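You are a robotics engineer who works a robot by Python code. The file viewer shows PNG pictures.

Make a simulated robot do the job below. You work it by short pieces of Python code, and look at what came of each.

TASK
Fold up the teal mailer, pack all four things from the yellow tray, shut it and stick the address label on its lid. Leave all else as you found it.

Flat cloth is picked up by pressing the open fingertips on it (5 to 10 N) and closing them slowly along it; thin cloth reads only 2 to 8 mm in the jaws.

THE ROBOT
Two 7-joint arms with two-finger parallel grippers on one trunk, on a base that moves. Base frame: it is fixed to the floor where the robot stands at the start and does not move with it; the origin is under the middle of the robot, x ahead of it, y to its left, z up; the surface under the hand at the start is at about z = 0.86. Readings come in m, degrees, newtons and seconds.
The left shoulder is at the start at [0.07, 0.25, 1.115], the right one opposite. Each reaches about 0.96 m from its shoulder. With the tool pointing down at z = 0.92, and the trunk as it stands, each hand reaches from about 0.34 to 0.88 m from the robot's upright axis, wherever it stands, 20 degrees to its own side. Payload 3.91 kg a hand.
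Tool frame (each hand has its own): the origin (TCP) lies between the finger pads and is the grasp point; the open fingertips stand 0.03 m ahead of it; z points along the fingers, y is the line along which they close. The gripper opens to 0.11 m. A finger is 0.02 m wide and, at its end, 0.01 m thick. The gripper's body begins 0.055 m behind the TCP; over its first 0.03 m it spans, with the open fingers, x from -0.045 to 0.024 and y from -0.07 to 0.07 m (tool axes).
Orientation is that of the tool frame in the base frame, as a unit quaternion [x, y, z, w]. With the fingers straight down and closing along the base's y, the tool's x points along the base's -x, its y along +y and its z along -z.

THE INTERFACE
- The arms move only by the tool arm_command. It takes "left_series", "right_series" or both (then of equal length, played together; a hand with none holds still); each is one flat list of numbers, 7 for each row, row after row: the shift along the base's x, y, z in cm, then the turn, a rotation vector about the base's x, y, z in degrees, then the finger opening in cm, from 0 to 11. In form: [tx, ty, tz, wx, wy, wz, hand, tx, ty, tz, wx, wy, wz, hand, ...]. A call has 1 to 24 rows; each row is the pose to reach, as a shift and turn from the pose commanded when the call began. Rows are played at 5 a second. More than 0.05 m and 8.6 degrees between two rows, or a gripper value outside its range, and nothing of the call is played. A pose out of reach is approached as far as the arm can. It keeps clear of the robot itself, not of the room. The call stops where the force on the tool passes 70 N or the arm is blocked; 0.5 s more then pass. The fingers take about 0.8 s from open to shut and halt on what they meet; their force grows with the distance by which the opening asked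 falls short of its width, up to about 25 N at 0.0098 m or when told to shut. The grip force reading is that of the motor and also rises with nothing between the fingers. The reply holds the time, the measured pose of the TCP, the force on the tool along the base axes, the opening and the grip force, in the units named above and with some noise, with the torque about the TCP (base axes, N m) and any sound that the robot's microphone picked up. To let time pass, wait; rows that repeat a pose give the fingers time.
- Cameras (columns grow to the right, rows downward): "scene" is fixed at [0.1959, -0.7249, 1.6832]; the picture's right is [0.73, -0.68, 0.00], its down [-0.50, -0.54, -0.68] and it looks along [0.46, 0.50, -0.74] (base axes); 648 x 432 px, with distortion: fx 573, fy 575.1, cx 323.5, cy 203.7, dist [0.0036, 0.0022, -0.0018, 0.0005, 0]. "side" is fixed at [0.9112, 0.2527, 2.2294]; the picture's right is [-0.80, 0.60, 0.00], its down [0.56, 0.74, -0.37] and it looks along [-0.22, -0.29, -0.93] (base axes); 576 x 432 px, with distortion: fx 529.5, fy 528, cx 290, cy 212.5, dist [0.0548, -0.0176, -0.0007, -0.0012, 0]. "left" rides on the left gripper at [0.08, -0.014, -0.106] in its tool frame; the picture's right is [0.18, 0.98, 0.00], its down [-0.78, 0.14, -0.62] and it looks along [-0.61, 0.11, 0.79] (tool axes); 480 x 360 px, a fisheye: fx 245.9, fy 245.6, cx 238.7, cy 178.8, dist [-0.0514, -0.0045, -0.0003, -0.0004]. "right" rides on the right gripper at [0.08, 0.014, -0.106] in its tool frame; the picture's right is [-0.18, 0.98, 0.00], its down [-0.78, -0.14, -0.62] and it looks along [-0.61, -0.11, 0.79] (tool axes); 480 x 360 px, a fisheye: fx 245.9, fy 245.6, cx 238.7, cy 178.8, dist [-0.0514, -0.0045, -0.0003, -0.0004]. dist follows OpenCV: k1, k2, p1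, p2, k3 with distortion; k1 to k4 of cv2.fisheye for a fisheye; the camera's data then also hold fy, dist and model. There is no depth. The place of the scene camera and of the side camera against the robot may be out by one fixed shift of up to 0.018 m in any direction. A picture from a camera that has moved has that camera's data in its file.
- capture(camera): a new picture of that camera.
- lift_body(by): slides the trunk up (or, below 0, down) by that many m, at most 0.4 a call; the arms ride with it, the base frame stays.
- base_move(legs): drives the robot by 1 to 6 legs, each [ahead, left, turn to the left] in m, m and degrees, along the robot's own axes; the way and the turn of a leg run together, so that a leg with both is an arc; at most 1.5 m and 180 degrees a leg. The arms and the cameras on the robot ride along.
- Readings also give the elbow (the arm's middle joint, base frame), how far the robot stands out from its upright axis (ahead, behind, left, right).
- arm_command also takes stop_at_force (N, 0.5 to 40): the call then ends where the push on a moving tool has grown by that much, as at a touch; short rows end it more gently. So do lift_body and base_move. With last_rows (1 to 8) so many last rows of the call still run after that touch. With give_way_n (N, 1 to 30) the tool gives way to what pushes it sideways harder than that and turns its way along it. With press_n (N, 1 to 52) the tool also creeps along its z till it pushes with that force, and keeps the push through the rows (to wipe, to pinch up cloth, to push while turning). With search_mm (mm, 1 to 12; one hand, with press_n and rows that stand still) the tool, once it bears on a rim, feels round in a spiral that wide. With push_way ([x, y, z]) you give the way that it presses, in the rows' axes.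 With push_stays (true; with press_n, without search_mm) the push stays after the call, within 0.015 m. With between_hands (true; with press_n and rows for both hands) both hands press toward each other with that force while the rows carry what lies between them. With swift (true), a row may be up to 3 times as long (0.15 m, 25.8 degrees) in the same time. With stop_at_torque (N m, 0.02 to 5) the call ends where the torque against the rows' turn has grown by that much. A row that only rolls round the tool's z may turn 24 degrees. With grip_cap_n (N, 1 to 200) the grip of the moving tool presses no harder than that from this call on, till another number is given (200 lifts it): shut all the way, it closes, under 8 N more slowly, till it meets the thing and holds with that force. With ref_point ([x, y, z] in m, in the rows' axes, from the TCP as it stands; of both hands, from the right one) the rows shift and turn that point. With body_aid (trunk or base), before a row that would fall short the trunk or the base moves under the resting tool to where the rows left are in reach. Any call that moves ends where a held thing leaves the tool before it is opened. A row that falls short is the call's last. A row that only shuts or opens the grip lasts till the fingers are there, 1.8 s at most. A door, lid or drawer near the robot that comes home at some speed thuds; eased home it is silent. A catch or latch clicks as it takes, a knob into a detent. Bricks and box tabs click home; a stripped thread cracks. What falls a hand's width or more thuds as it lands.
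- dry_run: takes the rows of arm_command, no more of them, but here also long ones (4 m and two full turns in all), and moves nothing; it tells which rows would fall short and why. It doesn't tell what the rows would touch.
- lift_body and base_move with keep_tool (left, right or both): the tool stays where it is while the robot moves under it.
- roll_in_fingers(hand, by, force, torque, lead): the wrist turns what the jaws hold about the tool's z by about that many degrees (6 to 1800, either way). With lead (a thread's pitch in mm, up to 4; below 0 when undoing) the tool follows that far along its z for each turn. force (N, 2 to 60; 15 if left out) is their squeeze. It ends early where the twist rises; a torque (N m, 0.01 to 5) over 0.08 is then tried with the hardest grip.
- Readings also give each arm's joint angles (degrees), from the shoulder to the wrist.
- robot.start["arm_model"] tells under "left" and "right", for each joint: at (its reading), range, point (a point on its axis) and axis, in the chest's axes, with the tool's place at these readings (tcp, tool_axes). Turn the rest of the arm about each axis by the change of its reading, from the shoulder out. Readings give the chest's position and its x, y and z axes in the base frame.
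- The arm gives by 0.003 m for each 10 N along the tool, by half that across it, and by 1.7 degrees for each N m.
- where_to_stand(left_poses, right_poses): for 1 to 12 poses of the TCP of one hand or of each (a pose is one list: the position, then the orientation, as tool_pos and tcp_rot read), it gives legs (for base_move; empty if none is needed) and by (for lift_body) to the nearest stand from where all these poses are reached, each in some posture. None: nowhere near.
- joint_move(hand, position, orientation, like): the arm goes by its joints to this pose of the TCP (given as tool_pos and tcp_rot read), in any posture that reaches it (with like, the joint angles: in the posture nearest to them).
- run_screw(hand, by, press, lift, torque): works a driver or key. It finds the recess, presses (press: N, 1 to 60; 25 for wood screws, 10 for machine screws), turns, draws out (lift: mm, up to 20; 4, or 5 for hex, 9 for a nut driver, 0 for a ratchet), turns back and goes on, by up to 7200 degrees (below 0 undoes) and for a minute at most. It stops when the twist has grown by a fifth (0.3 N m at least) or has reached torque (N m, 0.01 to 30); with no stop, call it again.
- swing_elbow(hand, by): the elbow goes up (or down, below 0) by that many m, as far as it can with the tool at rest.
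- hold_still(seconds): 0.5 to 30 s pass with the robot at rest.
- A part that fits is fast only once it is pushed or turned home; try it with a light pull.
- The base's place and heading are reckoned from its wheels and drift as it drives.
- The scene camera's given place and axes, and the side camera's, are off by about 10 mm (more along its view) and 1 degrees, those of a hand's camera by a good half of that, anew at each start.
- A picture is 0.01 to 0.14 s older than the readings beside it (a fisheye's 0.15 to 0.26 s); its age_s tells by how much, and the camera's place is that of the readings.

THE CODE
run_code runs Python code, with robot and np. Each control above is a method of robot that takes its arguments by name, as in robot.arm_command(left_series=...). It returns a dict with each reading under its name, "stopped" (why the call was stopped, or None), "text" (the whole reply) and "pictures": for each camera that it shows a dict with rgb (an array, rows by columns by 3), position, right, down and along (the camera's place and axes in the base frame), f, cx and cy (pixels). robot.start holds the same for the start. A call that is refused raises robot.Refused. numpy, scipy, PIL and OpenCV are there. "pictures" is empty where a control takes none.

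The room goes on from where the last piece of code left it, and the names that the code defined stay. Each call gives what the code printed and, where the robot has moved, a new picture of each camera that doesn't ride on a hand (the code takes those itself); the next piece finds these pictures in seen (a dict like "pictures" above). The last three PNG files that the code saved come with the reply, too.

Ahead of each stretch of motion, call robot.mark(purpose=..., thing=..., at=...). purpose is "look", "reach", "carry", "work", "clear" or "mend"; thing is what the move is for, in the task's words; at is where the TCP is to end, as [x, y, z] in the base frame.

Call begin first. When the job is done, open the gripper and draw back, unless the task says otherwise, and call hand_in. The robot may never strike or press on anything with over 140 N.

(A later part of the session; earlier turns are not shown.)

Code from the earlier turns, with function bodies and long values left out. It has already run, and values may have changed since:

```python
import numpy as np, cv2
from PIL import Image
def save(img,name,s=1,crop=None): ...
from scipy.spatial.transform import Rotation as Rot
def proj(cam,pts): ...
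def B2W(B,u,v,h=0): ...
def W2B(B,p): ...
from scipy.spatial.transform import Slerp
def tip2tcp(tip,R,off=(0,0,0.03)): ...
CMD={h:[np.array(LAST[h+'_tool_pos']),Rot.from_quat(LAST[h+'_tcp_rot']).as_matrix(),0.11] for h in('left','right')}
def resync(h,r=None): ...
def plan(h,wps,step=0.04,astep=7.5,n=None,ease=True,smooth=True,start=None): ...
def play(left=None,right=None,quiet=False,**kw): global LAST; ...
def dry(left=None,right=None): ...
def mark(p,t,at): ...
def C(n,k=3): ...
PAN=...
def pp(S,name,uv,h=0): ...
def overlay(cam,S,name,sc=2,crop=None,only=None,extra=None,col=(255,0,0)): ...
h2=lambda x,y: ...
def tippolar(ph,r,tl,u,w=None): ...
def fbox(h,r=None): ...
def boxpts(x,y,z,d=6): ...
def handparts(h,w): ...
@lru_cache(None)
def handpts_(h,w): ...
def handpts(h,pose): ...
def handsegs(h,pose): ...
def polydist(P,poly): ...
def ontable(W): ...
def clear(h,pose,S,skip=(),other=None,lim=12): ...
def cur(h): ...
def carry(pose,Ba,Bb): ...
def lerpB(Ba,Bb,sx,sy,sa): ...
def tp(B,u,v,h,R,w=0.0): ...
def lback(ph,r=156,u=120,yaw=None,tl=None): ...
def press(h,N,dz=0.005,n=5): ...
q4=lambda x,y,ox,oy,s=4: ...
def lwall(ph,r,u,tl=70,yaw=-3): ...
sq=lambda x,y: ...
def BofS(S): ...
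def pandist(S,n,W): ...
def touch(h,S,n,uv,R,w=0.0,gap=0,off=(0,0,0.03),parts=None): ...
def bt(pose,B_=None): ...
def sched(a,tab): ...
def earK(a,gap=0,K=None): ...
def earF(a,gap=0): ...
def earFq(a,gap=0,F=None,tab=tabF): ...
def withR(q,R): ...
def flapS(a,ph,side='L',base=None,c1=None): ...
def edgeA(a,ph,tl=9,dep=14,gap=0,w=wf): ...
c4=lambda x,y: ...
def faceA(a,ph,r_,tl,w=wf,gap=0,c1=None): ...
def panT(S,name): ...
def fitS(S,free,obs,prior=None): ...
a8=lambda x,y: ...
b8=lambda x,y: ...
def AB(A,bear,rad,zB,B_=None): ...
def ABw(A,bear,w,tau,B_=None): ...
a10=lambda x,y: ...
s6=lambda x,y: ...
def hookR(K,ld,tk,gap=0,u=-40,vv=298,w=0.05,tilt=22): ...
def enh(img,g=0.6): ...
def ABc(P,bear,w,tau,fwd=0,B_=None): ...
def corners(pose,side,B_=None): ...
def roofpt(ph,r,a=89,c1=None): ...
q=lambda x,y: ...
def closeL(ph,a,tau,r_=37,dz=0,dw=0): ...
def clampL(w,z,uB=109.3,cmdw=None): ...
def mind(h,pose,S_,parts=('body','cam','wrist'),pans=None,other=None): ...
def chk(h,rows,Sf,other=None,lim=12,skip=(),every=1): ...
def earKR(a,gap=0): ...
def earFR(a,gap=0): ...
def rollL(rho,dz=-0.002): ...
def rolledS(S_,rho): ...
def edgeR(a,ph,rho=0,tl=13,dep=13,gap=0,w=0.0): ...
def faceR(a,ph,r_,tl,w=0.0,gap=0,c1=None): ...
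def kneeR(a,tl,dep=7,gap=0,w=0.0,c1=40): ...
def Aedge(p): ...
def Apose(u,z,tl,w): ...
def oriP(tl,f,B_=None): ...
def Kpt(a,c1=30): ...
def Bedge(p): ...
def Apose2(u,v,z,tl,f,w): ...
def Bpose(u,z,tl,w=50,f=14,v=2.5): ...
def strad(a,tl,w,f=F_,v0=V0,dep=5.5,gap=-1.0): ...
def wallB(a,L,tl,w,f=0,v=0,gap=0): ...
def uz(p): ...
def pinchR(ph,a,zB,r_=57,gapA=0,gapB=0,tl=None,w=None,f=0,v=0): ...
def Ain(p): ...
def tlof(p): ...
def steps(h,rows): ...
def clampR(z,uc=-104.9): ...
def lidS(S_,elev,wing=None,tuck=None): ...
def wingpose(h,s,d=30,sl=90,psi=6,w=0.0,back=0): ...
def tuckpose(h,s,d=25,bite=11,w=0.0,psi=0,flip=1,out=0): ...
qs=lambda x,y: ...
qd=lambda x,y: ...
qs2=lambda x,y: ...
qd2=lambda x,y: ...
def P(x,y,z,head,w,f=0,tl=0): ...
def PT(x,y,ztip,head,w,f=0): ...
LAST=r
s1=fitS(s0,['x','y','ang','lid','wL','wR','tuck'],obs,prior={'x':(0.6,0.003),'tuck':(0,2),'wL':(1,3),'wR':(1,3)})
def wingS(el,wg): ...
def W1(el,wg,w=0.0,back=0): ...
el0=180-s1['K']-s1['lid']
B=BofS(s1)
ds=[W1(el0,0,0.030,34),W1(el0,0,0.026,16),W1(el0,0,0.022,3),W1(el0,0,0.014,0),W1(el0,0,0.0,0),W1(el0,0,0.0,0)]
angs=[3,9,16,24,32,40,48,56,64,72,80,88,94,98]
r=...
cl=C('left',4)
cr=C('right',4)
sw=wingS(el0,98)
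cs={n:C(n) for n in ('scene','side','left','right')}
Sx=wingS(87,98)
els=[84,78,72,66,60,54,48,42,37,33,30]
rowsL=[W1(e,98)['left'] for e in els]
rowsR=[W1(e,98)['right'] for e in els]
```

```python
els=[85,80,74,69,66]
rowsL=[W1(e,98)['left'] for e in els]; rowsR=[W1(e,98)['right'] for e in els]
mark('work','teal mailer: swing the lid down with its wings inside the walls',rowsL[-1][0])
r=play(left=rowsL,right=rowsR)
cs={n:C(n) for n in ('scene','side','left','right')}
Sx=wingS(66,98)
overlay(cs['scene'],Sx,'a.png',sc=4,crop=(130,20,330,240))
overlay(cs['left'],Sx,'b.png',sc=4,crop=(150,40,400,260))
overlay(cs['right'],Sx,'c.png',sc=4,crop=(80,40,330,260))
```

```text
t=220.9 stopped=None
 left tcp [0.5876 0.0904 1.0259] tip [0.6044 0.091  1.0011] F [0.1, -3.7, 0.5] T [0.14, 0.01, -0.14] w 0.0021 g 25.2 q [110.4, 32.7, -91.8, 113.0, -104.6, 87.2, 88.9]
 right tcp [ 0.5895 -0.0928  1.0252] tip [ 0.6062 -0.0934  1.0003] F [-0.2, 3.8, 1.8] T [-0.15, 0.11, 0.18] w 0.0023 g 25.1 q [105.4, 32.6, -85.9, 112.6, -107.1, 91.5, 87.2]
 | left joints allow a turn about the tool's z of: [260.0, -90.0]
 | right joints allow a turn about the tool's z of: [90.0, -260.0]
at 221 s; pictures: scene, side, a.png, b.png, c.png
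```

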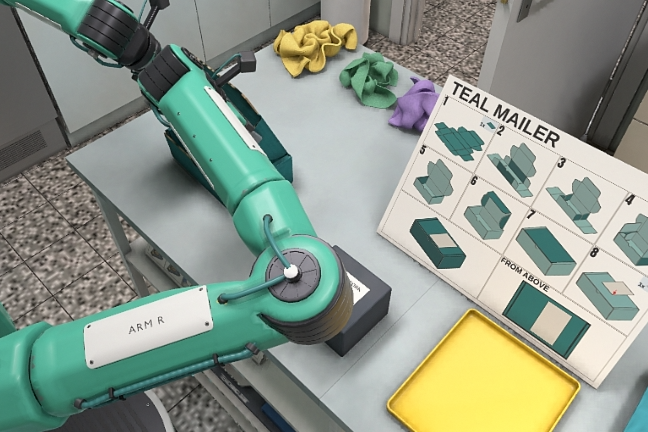

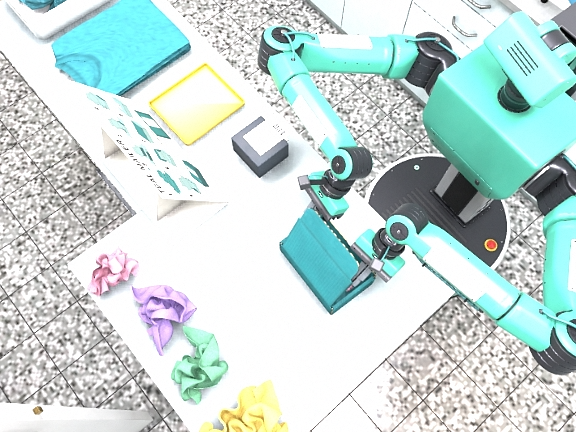

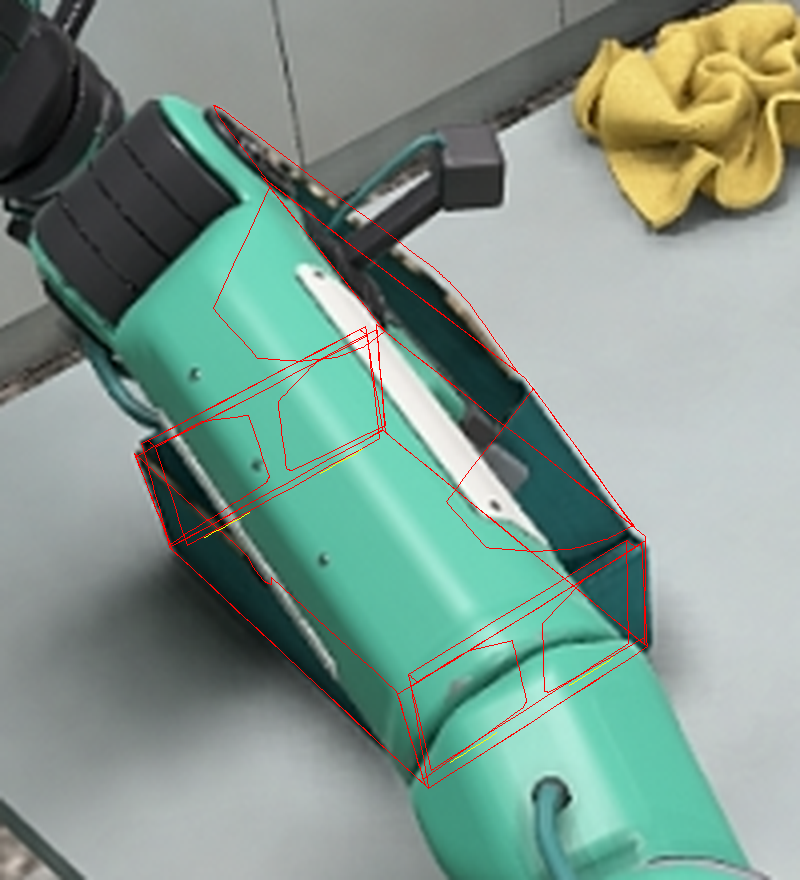

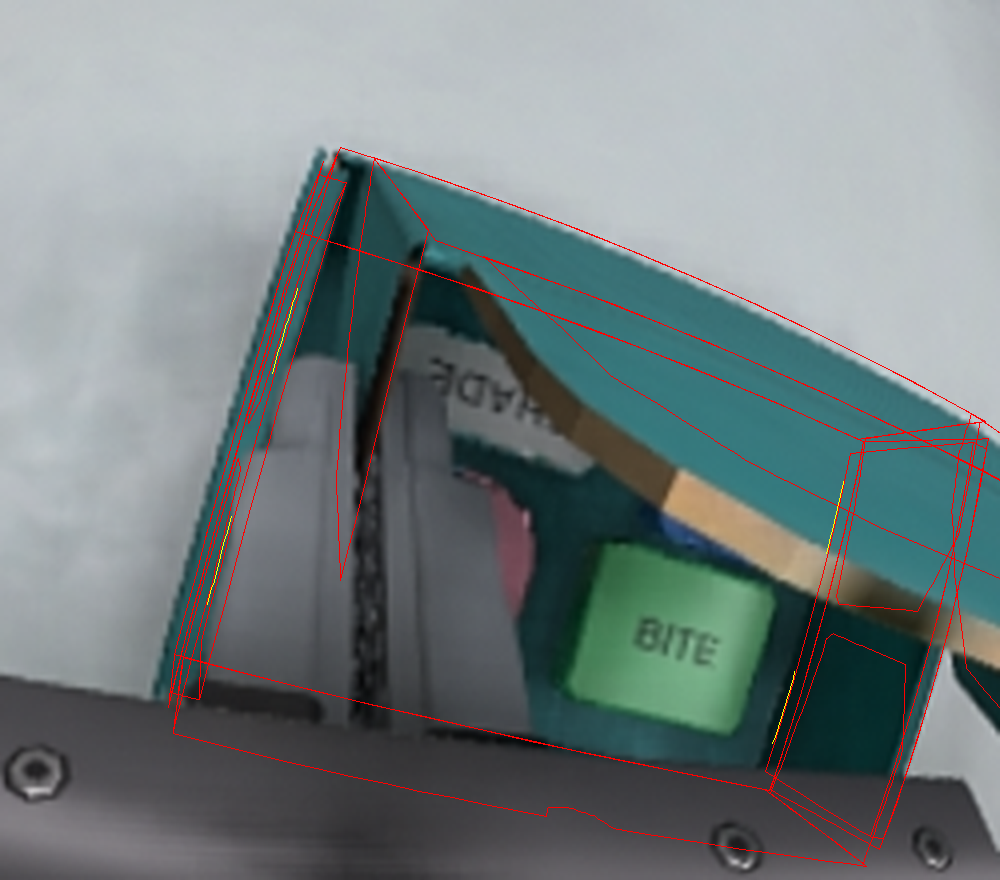

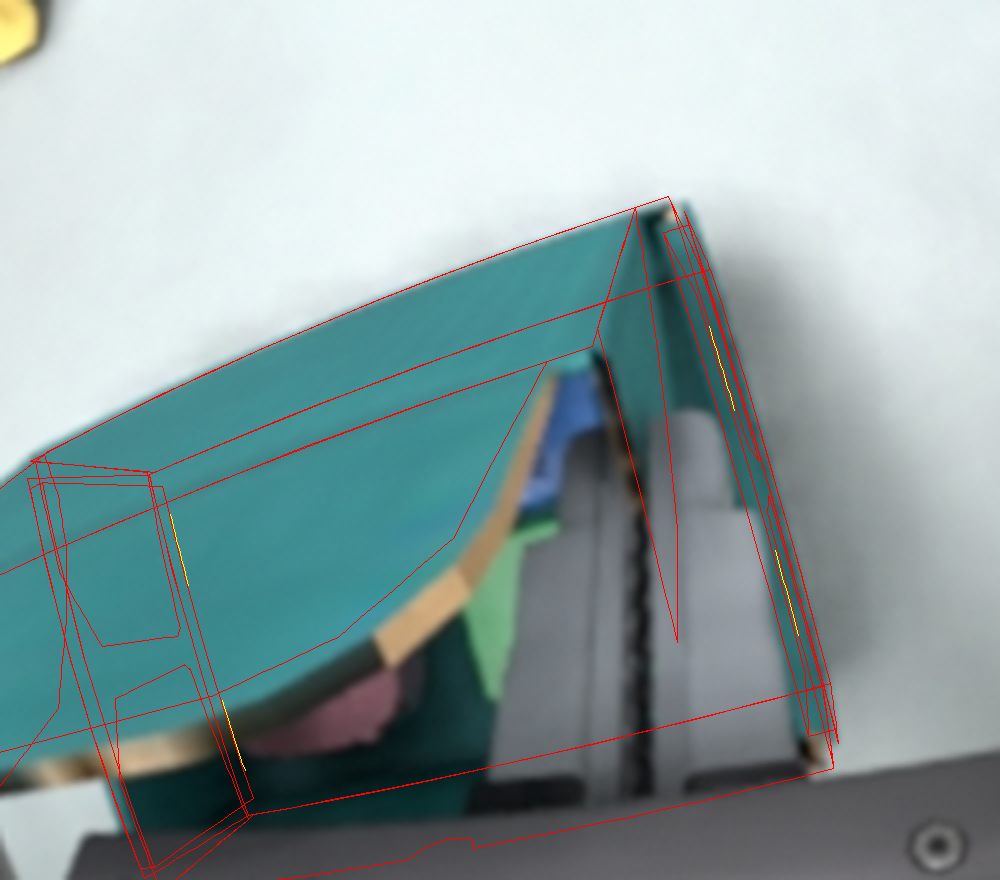

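```python
els=[63,57,51,45,39,35,33]
rowsL=[W1(e,98)['left'] for e in els]; rowsR=[W1(e,98)['right'] for e in els]
mark('work','teal mailer: swing the lid down with its wings inside the walls',rowsL[-1][0])
r=play(left=rowsL,right=rowsR)
cs={n:C(n) for n in ('scene','side','left','right')}
Sx=wingS(33,98)
overlay(cs['side'],Sx,'a.png',sc=6,crop=(260,160,420,330))
overlay(cs['left'],Sx,'b.png',sc=3,crop=(120,20,480,280))
overlay(cs['right'],Sx,'c.png',sc=3,crop=(0,20,360,280))
```

```text
t=222.9 stopped=None
 left tcp [0.5494 0.0912 0.9645] tip [0.577  0.0918 0.9528] F [-1.0, -4.4, -0.1] T [0.22, 0.1, -0.11] w 0.0021 g 25.1 q [104.8, 31.9, -105.8, 133.4, -151.5, 93.9, 114.6]
 right tcp [ 0.5512 -0.0934  0.968 ] tip [ 0.5788 -0.0939  0.9562] F [1.0, 3.2, 2.5] T [-0.28, -0.02, 0.03] w 0.0023 g 25.0 q [99.6, 33.4, -100.2, 133.4, -153.3, 95.8, 109.9]
 | left joints allow a turn about the tool's z of: [330.0, -80.0]
 | right joints allow a turn about the tool's z of: [80.0, -330.0]
at 223 s; pictures: scene, side, a.png, b.png, c.png
```

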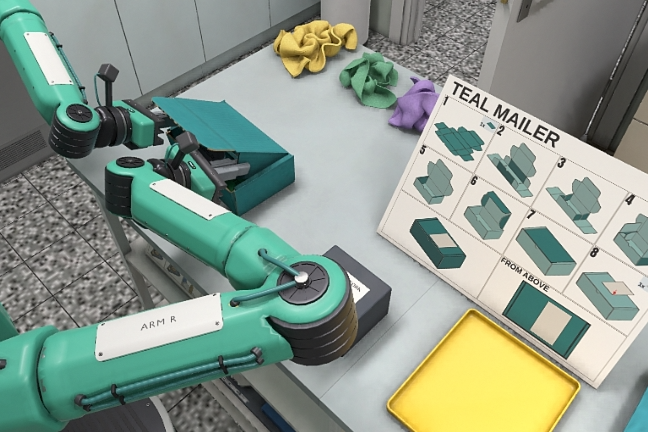

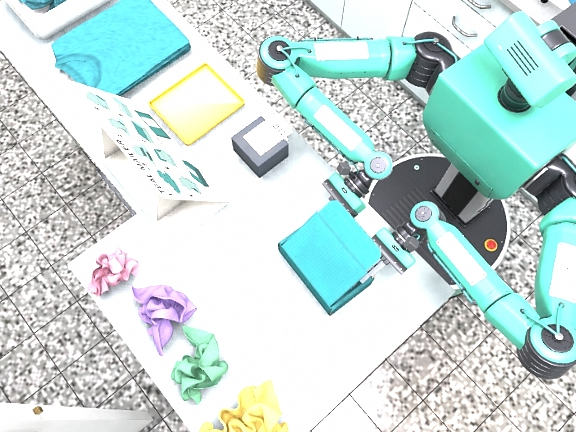

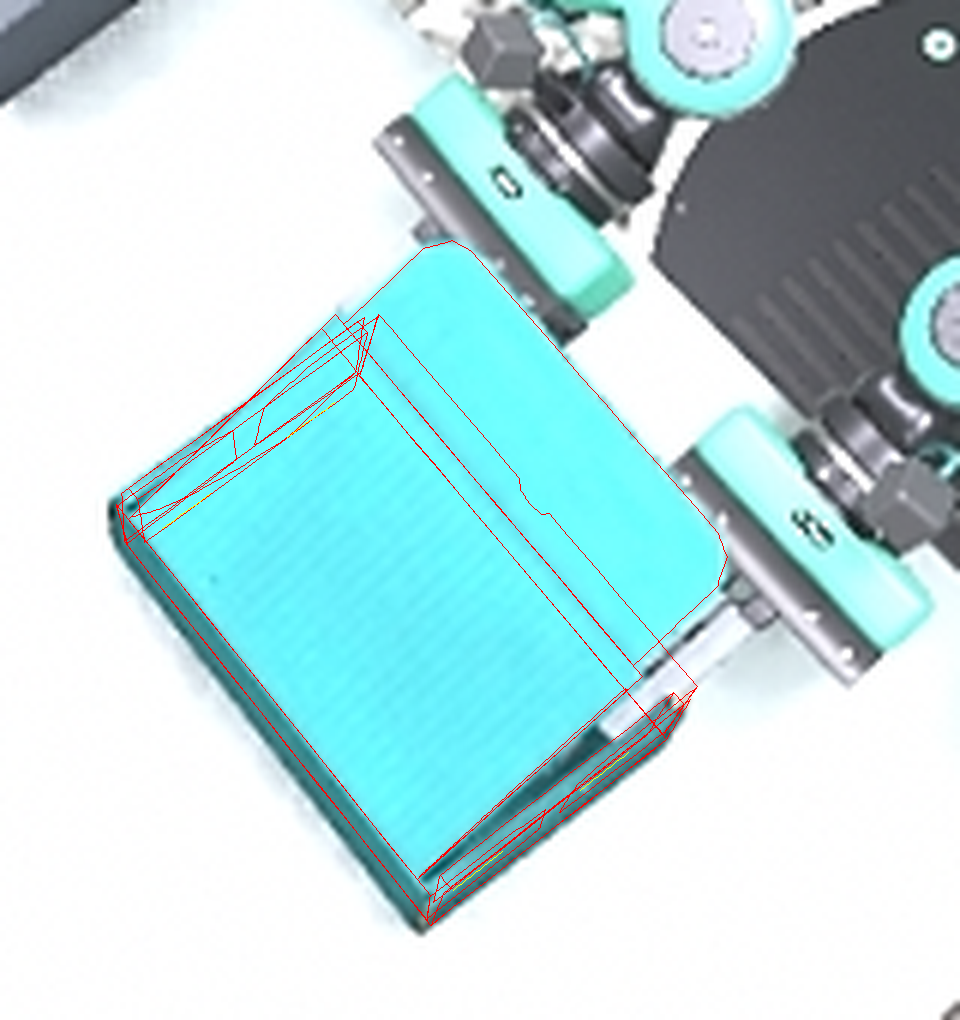

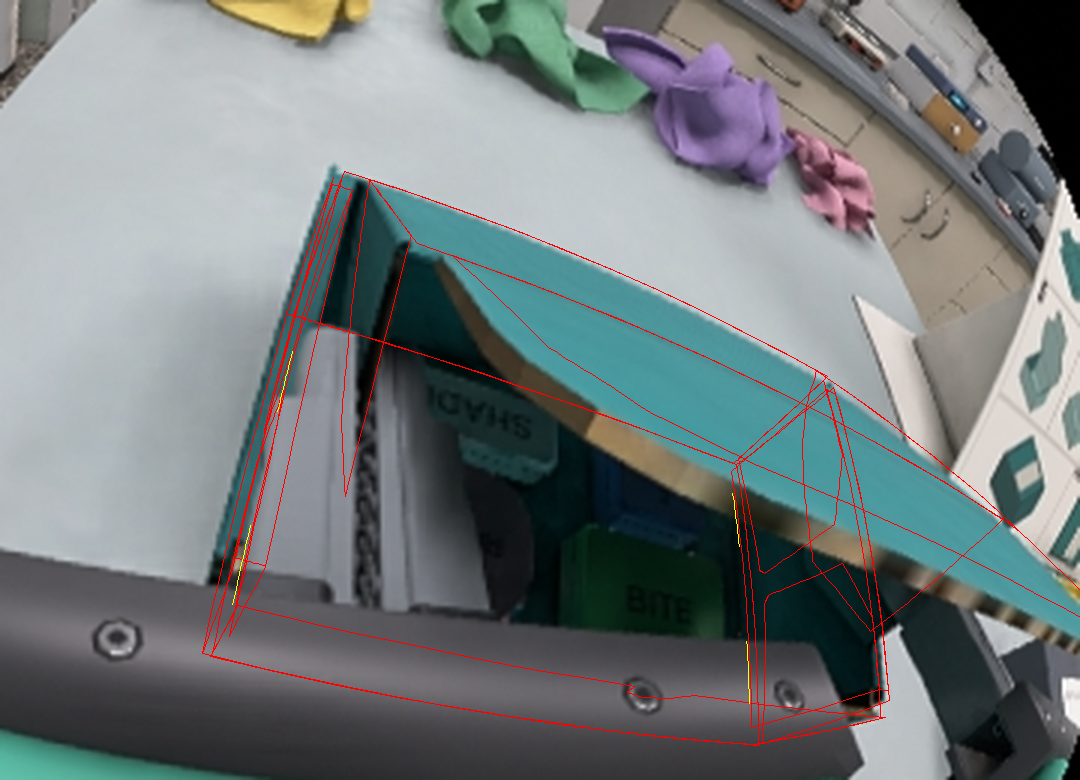

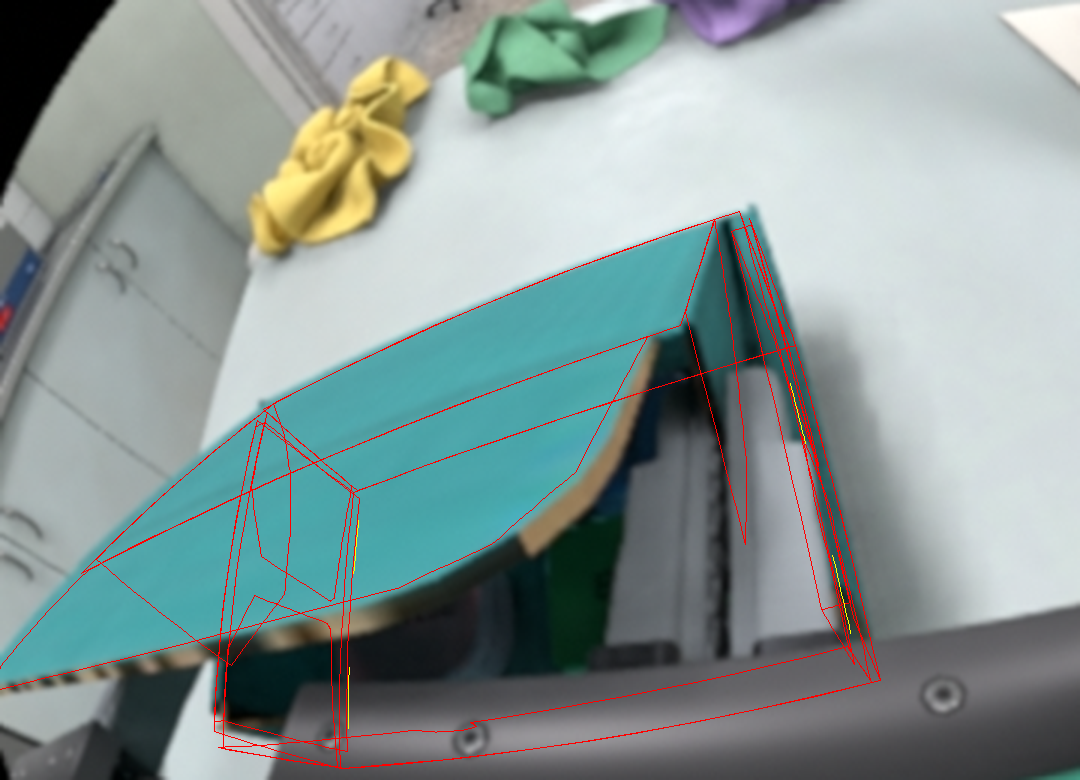

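```python
for tk in (2,4,6):
    s=dict(wingS(33,98),tuck=tk)
    for h in('left','right'):
        sg=1 if h=='left' else -1
        print(tk,h,proj(cs[h],pp(s,'tuck',[(sg*75,324.5),(sg*84,321),(sg*90,310),(sg*91,263.2),(sg*96.6,263.2)],h=-2.7)).round(1).tolist())
save(enh(cs['left']['rgb'],0.8),'b.png',6,crop=(230,80,400,200))
save(enh(cs['right']['rgb'],0.8),'c.png',6,crop=(100,110,270,230))
```

```text
2 left [[369.2, 175.5], [336.3, 158.3], [303.0, 134.6], [272.5, 99.5], [260.7, 95.4]]
2 right [[133.9, 216.8], [164.0, 202.0], [191.4, 175.9], [213.4, 126.8], [224.6, 123.1]]
4 left [[365.2, 182.8], [332.7, 165.6], [300.7, 140.0], [272.5, 99.5], [260.7, 95.5]]
4 right [[137.8, 222.8], [167.3, 208.0], [193.5, 180.6], [213.4, 126.9], [224.6, 123.2]]
6 left [[361.1, 189.9], [329.1, 172.7], [298.4, 145.3], [272.6, 99.6], [260.8, 95.5]]
6 right [[141.7, 228.5], [170.7, 213.7], [195.7, 185.1], [213.3, 127.0], [224.6, 123.2]]
at 223 s; pictures: b.png, c.png
```

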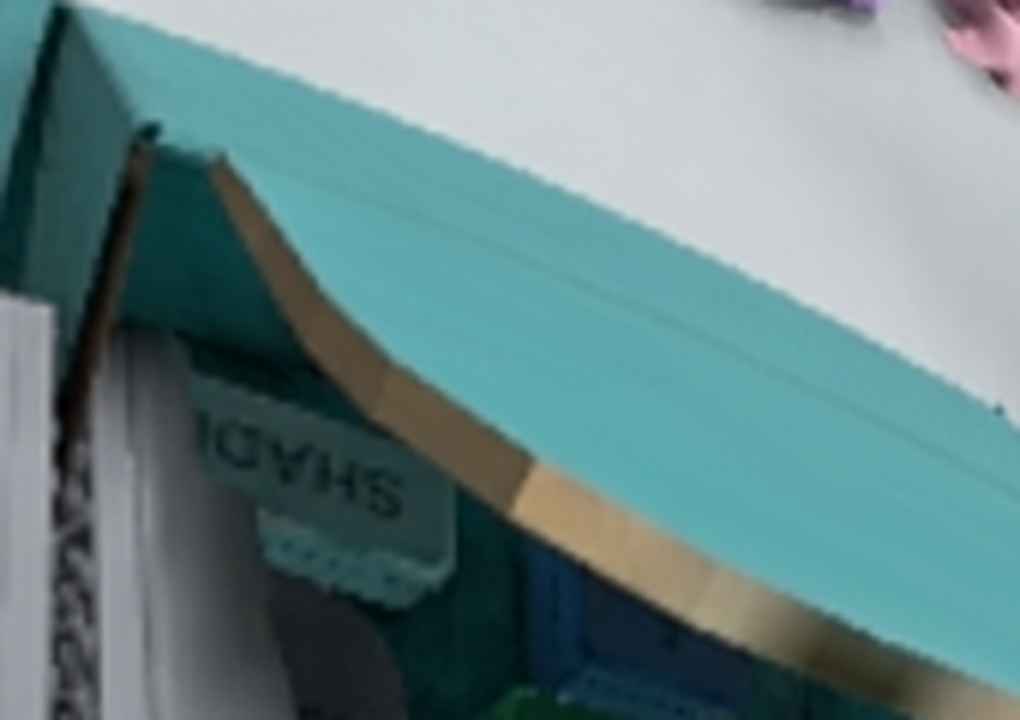

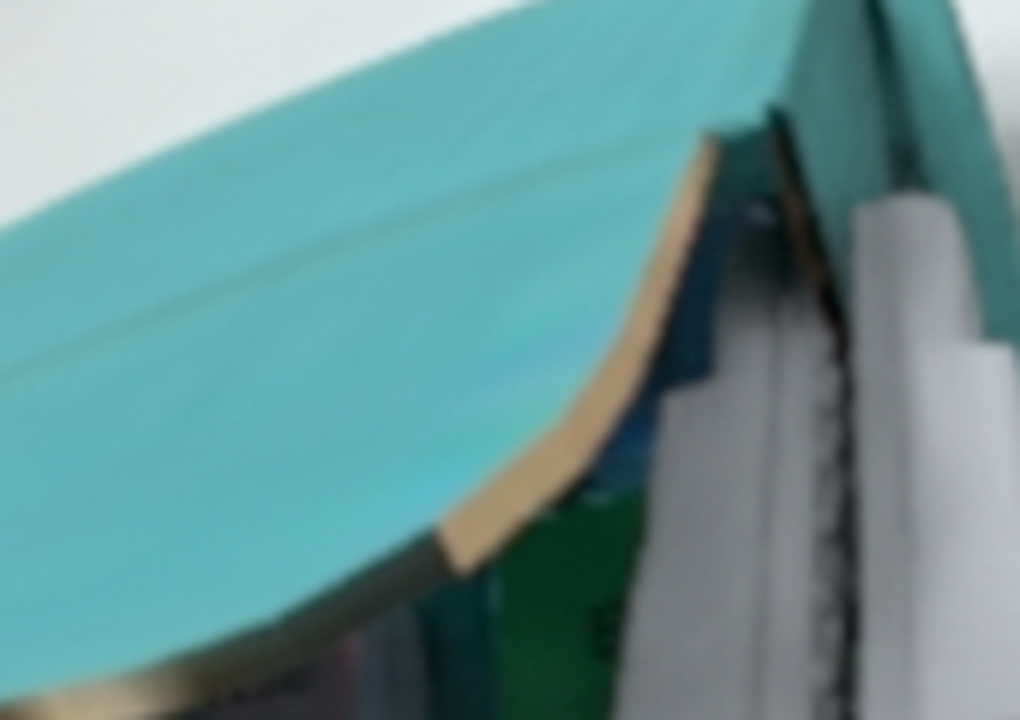

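```python
EL=33; TK0=2; TD=29; TB=13
S33=dict(lidS(s1,EL,90,TK0),wR=98)
resync('left'); CMD['left'][2]=0.0
pg=tuckpose('left',S33,d=TD,bite=TB,w=0.024)
pre=tuckpose('left',S33,d=TD,bite=TB,w=0.024,out=30)
p0=tuple(CMD['left'])
z0=p0[1][:,2]
a0=(p0[0],p0[1],0.016)
a1=(p0[0]-z0*0.036+np.array([0,0.003,0]),p0[1],0.018)
sl=Slerp([0,1],Rot.from_matrix([p0[1],pre[1]]))
print('total angle',np.degrees(Rot.from_matrix(pre[1]@p0[1].T).magnitude()))
def tipB(u,v,z,R,w): return (tip2tcp(B2W(B,u/1000,v/1000,z/1000),R),R,w)
print(bt(a1),bt(pre),bt(pg))
a2=tipB(122,-60,108,sl(0.2).as_matrix(),0.022)
a3=tipB(128,-61,135,sl(0.7).as_matrix(),0.024)
rowsA=[a0,a0]+plan('left',[a1,a2,a3,pre],step=0.035,astep=8.2,start=a0)
print(len(rowsA),steps('left',rowsA))
chk('left',rowsA,S33,other=tuple(CMD['right']),lim=12)
rowsA2=plan('left',[pg],step=0.015,start=pre)
chk('left',rowsA2,S33,other=tuple(CMD['right']),lim=12)
dry(left=rowsA)
```

```text
total angle 120.68974733711171
[ 96. -57. 104.] [108. -61. 154.] [ 78. -61. 154.]
19 [(0, np.float64(0.0)), (0, np.float64(0.0)), (17, np.float64(0.0)), (20, np.float64(3.6)), (13, np.float64(8.1)), (14, np.float64(8.1)), (8, np.float64(8.1)), (6, np.float64(8.1)), (6, np.float64(8.1)), (6, np.float64(8.1)), (5, np.float64(8.1)), (5, np.float64(8.1)), (4, np.float64(8.1)), (3, np.float64(8.1)), (3, np.float64(8.1)), (4, np.float64(8.1)), (5, np.float64(8.1)), (6, np.float64(8.1)), (3, np.float64(4.0))]
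0 [ 93. -24.  90.] w16 ['tip+/wL 10', 'fin+/wL 11', 'tip-/wL 0', 'tip-/oL 10', 'tip-/sL 8', 'tip-/iL 11', 'fin-/wL 4'] [104, 32, -106, 133, -152, 94, 115]  elb [0.41 0.45 1.13]
1 [ 93. -24.  90.] w16 ['tip+/wL 10', 'fin+/wL 11', 'tip-/wL 0', 'tip-/oL 10', 'tip-/sL 8', 'tip-/iL 11', 'fin-/wL 4'] [104, 32, -106, 133, -152, 94, 115]  elb [0.41 0.45 1.13]
2 [ 94. -40.  96.] w17 ['tip+/wL 10', 'tip-/wL 2'] [105, 31, -105, 135, -150, 96, 115]  elb [0.41 0.44 1.13]
3 [ 98. -58. 105.] w19 [] [106, 34, -103, 138, -147, 95, 116]  elb [0.4  0.46 1.14]
4 [108. -58. 107.] w20 [] [105, 40, -100, 139, -143, 86, 115]  elb [0.38 0.5  1.13]
5 [119. -59. 107.] w21 [] [105, 47, -97, 139, -138, 77, 113]  elb [0.35 0.53 1.12]
6 [123. -60. 109.] w22 [] [104, 52, -95, 138, -132, 69, 111]  elb [0.33 0.55 1.11]
7 [126. -61. 112.] w22 [] [104, 56, -93, 137, -125, 60, 109]  elb [0.31 0.57 1.1 ]
8 [127. -61. 115.] w23 [] [103, 59, -92, 135, -117, 53, 104]  elb [0.29 0.58 1.09]
9 [129. -61. 118.] w23 [] [102, 62, -91, 132, -108, 46, 99]  elb [0.27 0.59 1.09]
10 [130. -61. 122.] w23 [] [100, 64, -90, 129, -97, 41, 92]  elb [0.26 0.6  1.08]
11 [130. -61. 126.] w23 [] [97, 65, -87, 126, -84, 38, 83]  elb [0.26 0.61 1.07]
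12 [129. -61. 131.] w24 [] [93, 65, -84, 123, -72, 36, 74]  elb [0.25 0.61 1.06]
13 [128. -61. 135.] w24 [] [88, 65, -80, 121, -59, 36, 66]  elb [0.25 0.61 1.04]
14 [126. -61. 139.] w24 [] [82, 65, -76, 118, -48, 37, 59]  elb [0.26 0.61 1.03]
15 [122. -61. 144.] w24 [] [77, 64, -72, 115, -39, 38, 53]  elb [0.26 0.6  1.01]
16 [117. -61. 148.] w24 [] [72, 62, -68, 113, -31, 40, 49]  elb [0.27 0.6  0.99]
17 [111. -61. 152.] w24 [] [68, 60, -65, 111, -23, 42, 46]  elb [0.27 0.59 0.97]
18 [108. -61. 154.] w24 [] [66, 59, -64, 110, -20, 43, 45]  elb [0.28 0.58 0.96]
0 [103. -61. 154.] w24 [] [35, 26, -10, 110, -68, 73, 80]  elb [0.29 0.42 0.76]
1 [ 93. -61. 154.] w24 ['tip+/tuck 11', 'tip-/tuck 11'] [35, 25, -11, 110, -69, 72, 81]  elb [0.3  0.42 0.76]
2 [ 83. -61. 154.] w24 ['tip+/tuck 11', 'tip-/tuck 11'] [35, 25, -12, 111, -70, 71, 81]  elb [0.3  0.41 0.76]
3 [ 78. -61. 154.] w24 ['tip+/tuck 11', 'tip-/tuck 11'] [36, 24, -12, 111, -71, 71, 81]  elb [0.3  0.41 0.76]
every row is in reach
at 223 s; pictures: scene, side
```

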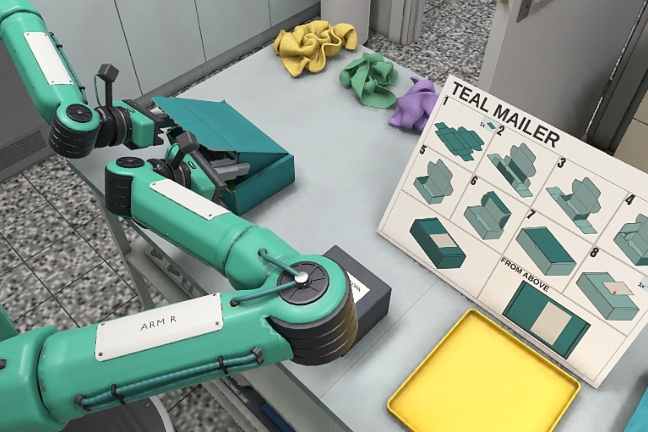

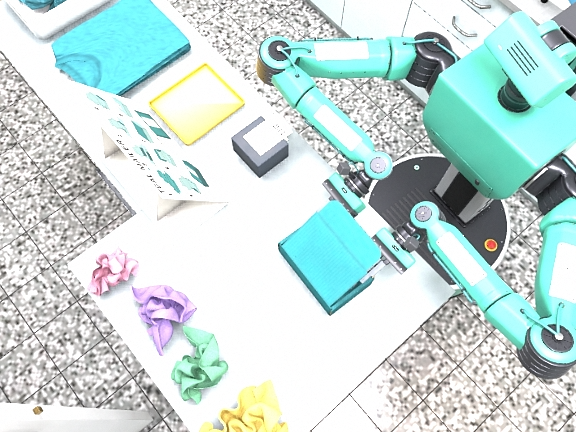

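```python
a0=(p0[0],p0[1],0.020); a1=(a1[0],a1[1],0.021)
rowsA=[a0]+plan('left',[a1,a2,a3,pre],step=0.035,astep=8.2,start=a0)
mark('reach','teal mailer: left edge of the lid tuck',pg[0])
r=play(left=rowsA)
cs={n:C(n) for n in ('scene','side','left','right')}
overlay(cs['scene'],S33,'a.png',sc=5,crop=(120,60,320,230))
overlay(cs['left'],S33,'b.png',sc=2.5)
overlay(cs['right'],S33,'c.png',sc=3,crop=(0,20,360,280))
```

```text
t=228.2 stopped=None
 left tcp [0.5414 0.1381 1.0168] tip [0.5415 0.1081 1.0166] F [0.2, 0.0, -0.2] T [0.04, -0.02, -0.01] w 0.0243 g 0.0 q [67.9, 59.7, -66.1, 110.4, -18.1, 42.6, 43.3]
 right tcp [ 0.5513 -0.0937  0.9677] tip [ 0.5789 -0.0943  0.9559] F [-0.4, -0.5, 2.0] T [-0.03, -0.1, -0.02] w 0.0018 g 25.1 q [99.4, 33.5, -100.3, 133.4, -153.5, 95.8, 109.8]
 | left joints allow a turn about the tool's z of: [250.0, -180.0]
at 228 s; pictures: scene, side, a.png, b.png, c.png
```

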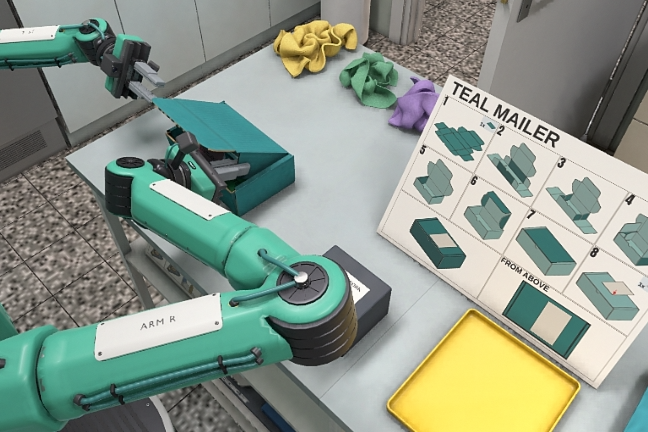

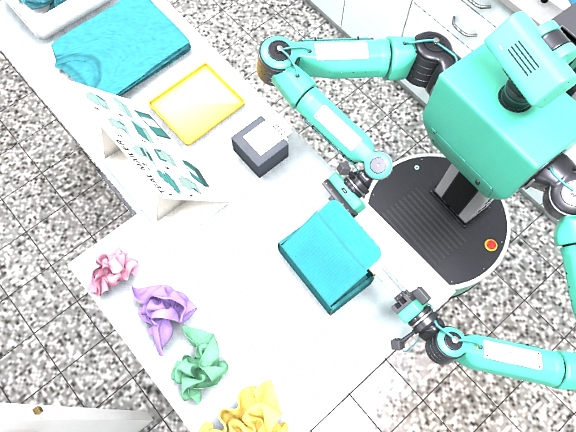

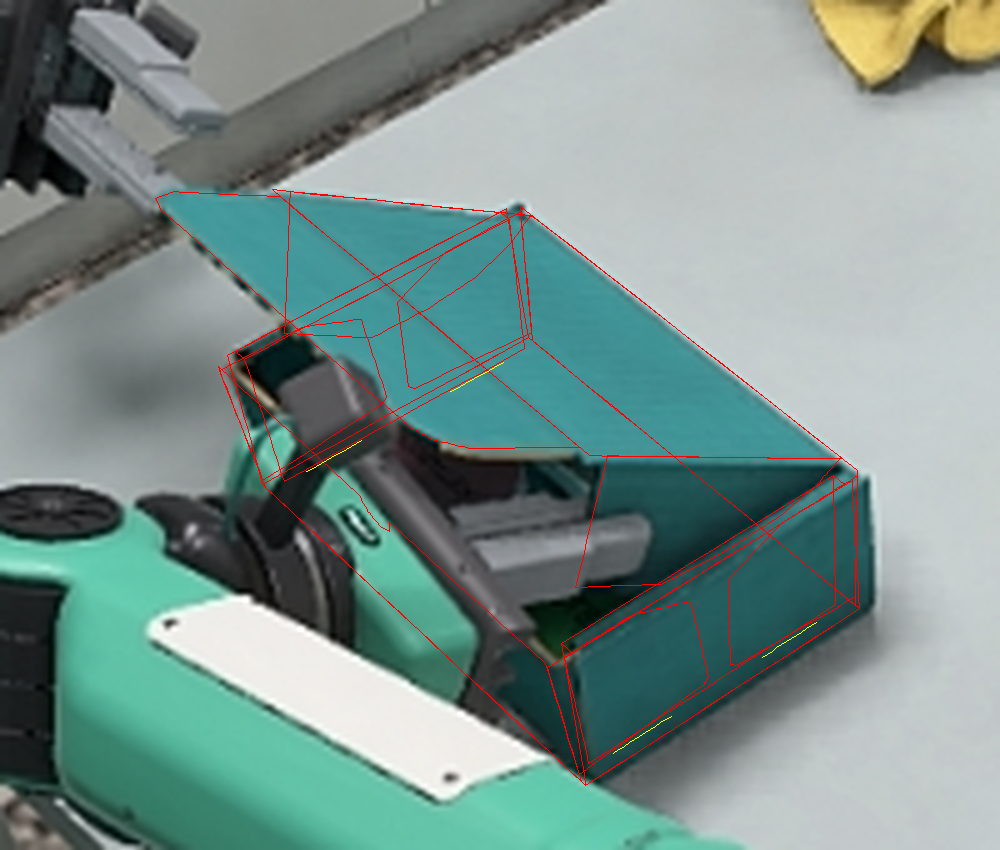

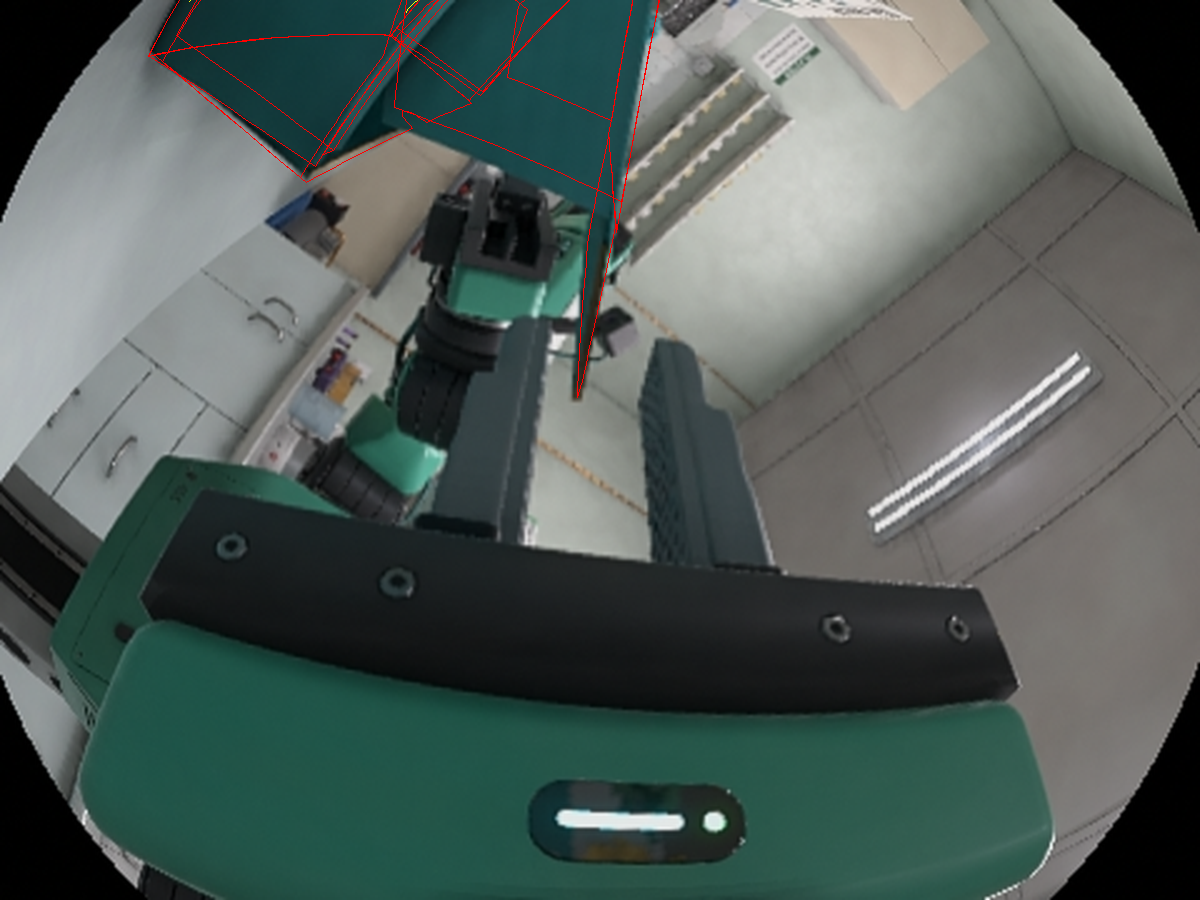

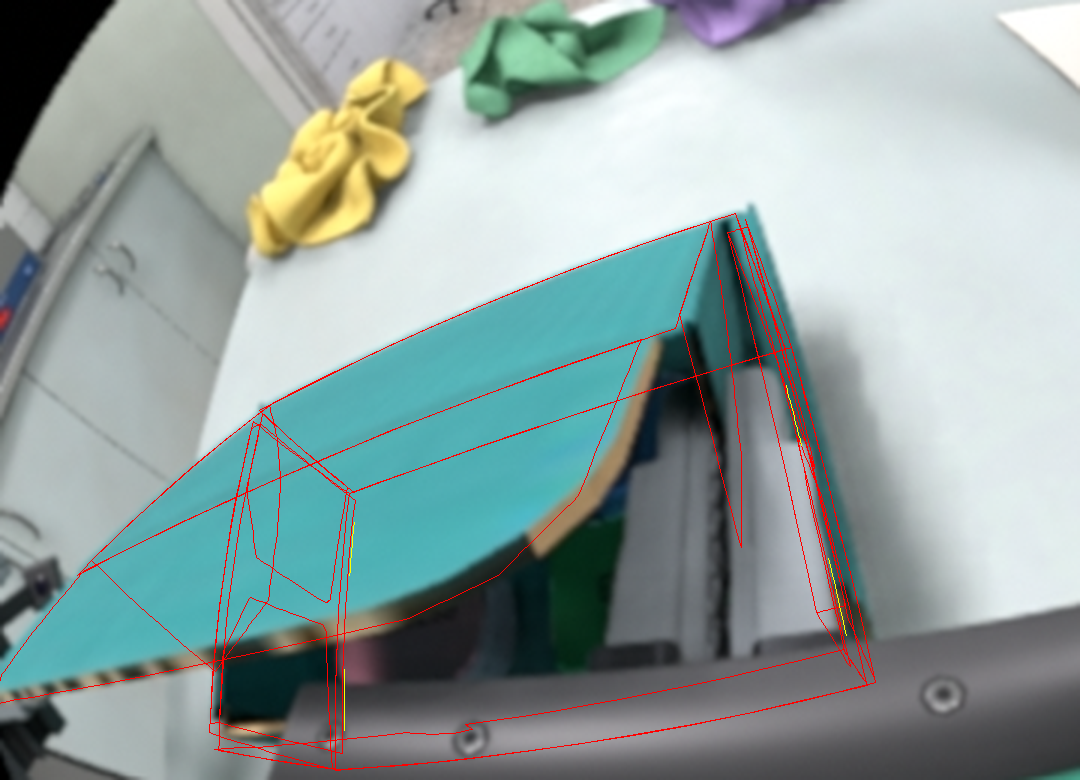

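```python
cl=dict(cs['left'],rgb=enh(cs['left']['rgb'],0.55))
overlay(cl,S33,'a.png',sc=6,crop=(110,0,290,180),only=('lid','tuck','wL','F','oL'))
save(cl['rgb'],'b.png',6,crop=(110,0,290,180))
overlay(cs['side'],S33,'c.png',sc=7,crop=(270,195,410,325),only=('lid','tuck','oL','oR','K'))
```

```text
at 228 s; pictures: a.png, b.png, c.png
```

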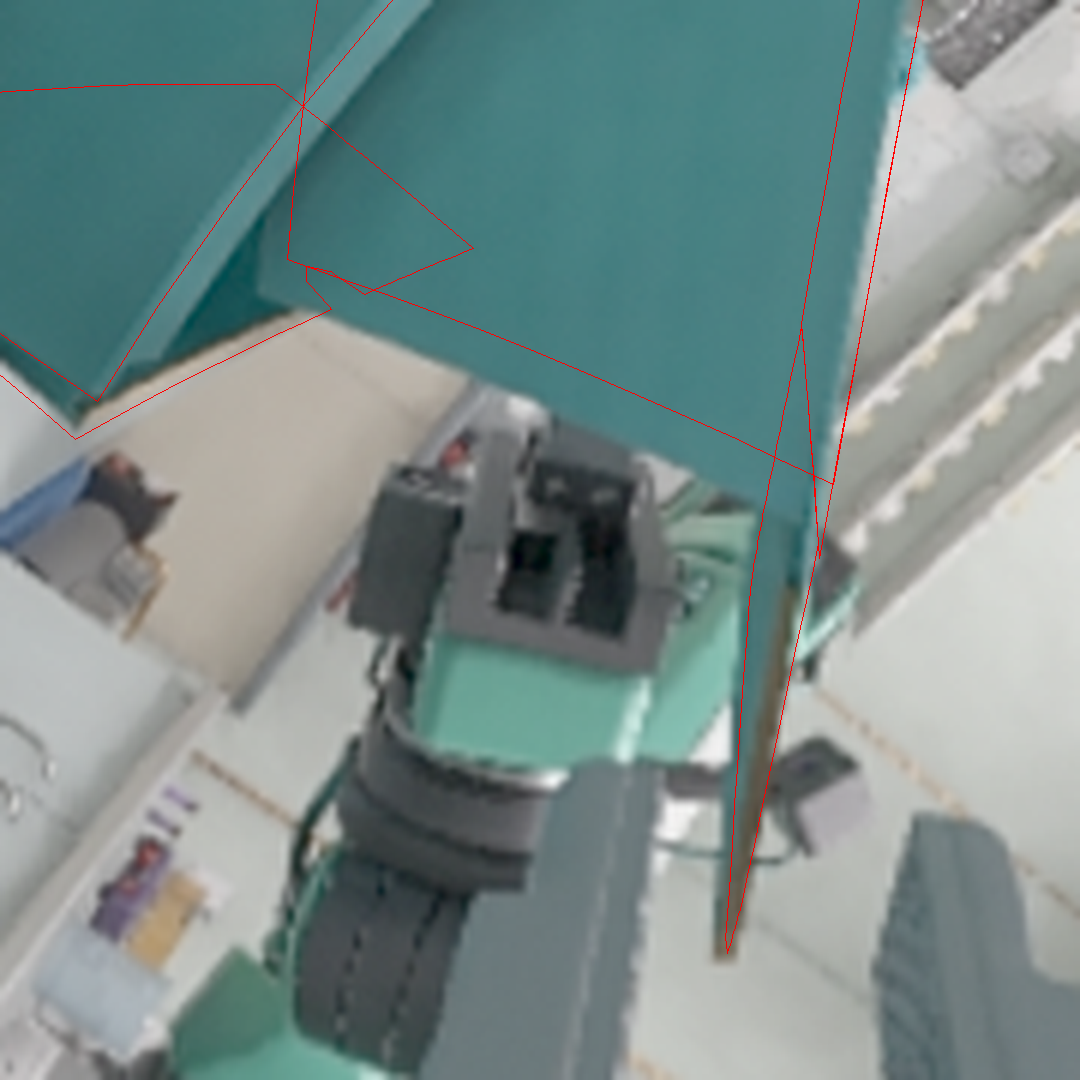

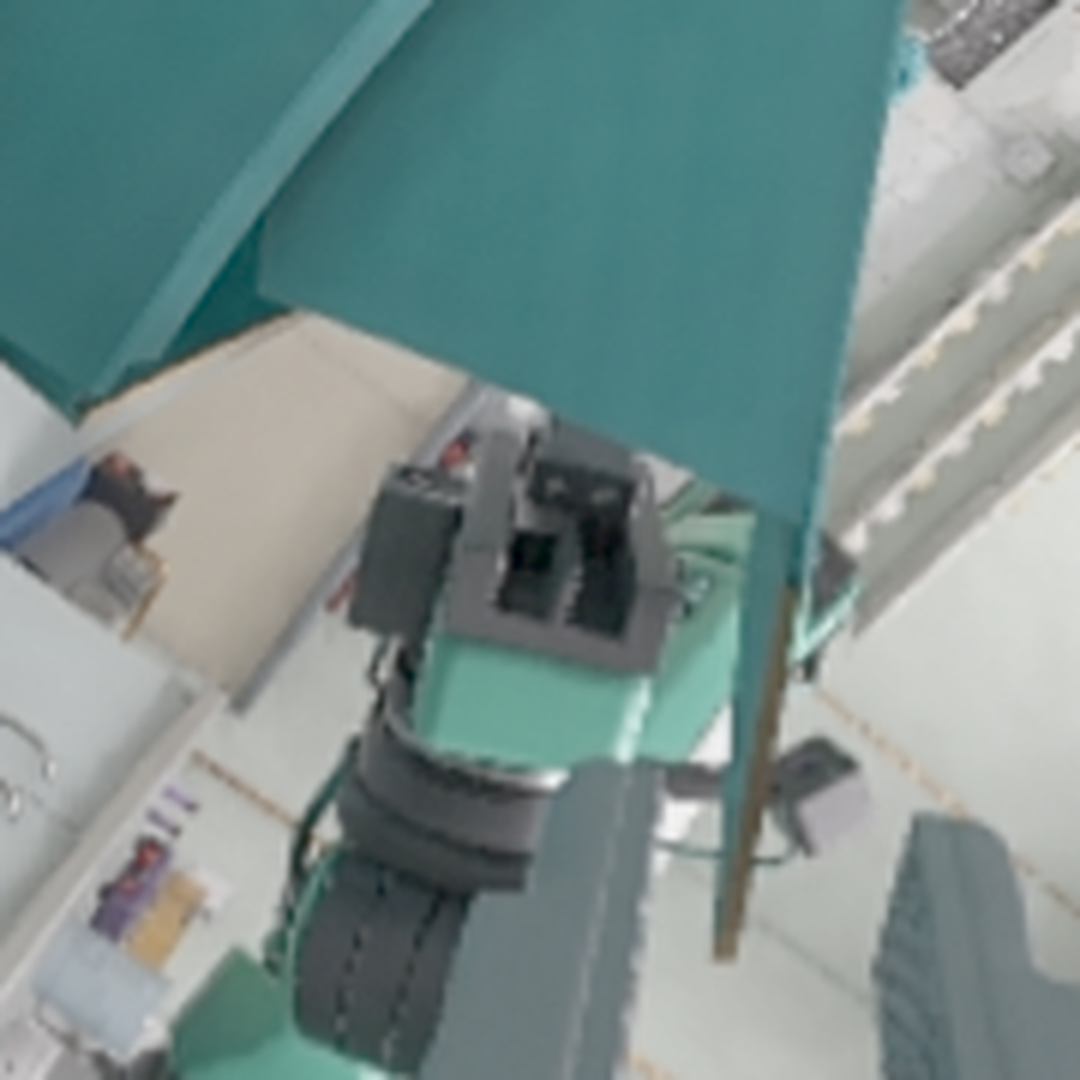

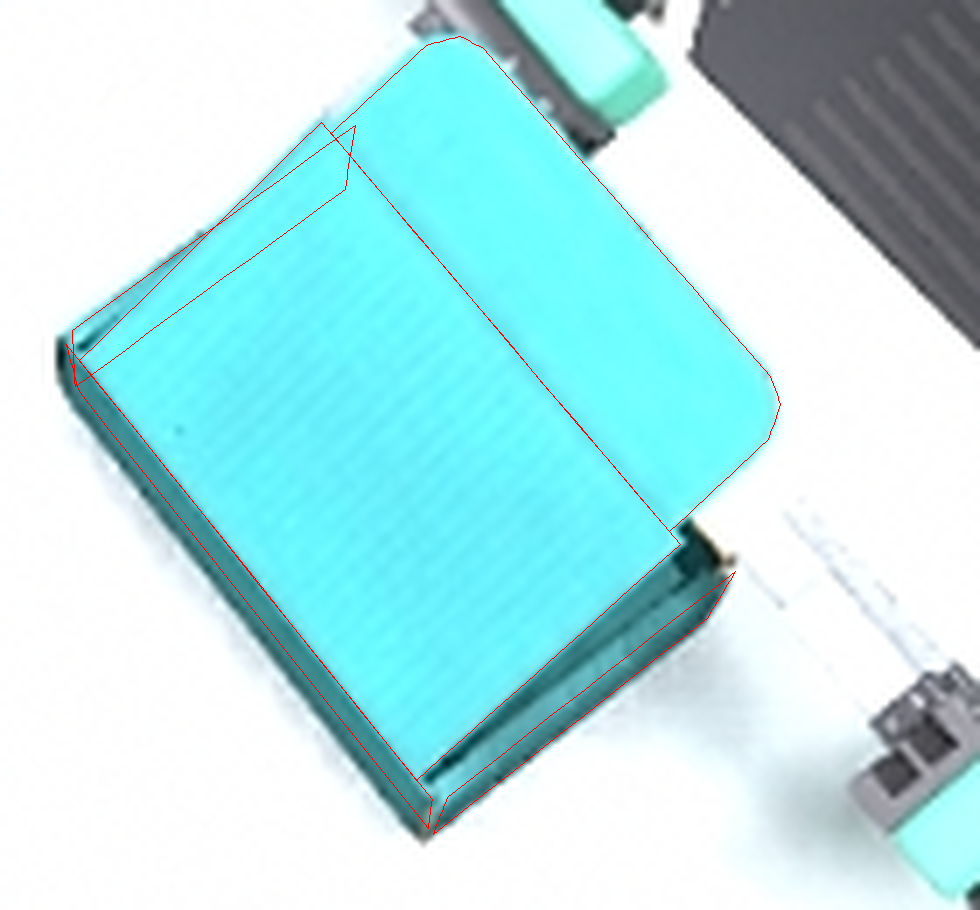

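```python
cs={n:C(n,6) for n in ('scene','side','left','right')}
def boxedges(S,n,hs=(0,-2.7)):
    out=[]; poly=PAN[n][3]
    for h in hs:
        W=pp(S,n,poly,h=h); out+=[(W[i],W[(i+1)%len(W)]) for i in range(len(W))]
    return out
def ov(cam,S,names,name,sc,crop,g=0.6):
    c=dict(cam,rgb=enh(cam['rgb'],g))
    overlay(c,None,'t1.png',sc=sc,crop=crop,extra=sum([boxedges(S,n) for n in names],[]))
    save(c['rgb'],'t2.png',sc,crop=crop)
    Image.fromarray(np.hstack([np.array(Image.open('t2.png')),np.array(Image.open('t1.png'))])).save(name)
import os
S33b=dict(S33,y=S33['y']-0.002)
ov(cs['left'],S33b,['F','oL','sL'],'a.png',7,(55,0,170,85),g=0.45)
ov(cs['right'],S33b,['K','oR','sR','lid'],'b.png',12,(215,72,275,130))
ov(cs['scene'],S33b,['K','oR','sR','lid','F'],'c.png',9,(215,140,305,225))
os.remove('t1.png'); os.remove('t2.png')
```

```text
at 228 s; pictures: a.png, b.png, c.png
```

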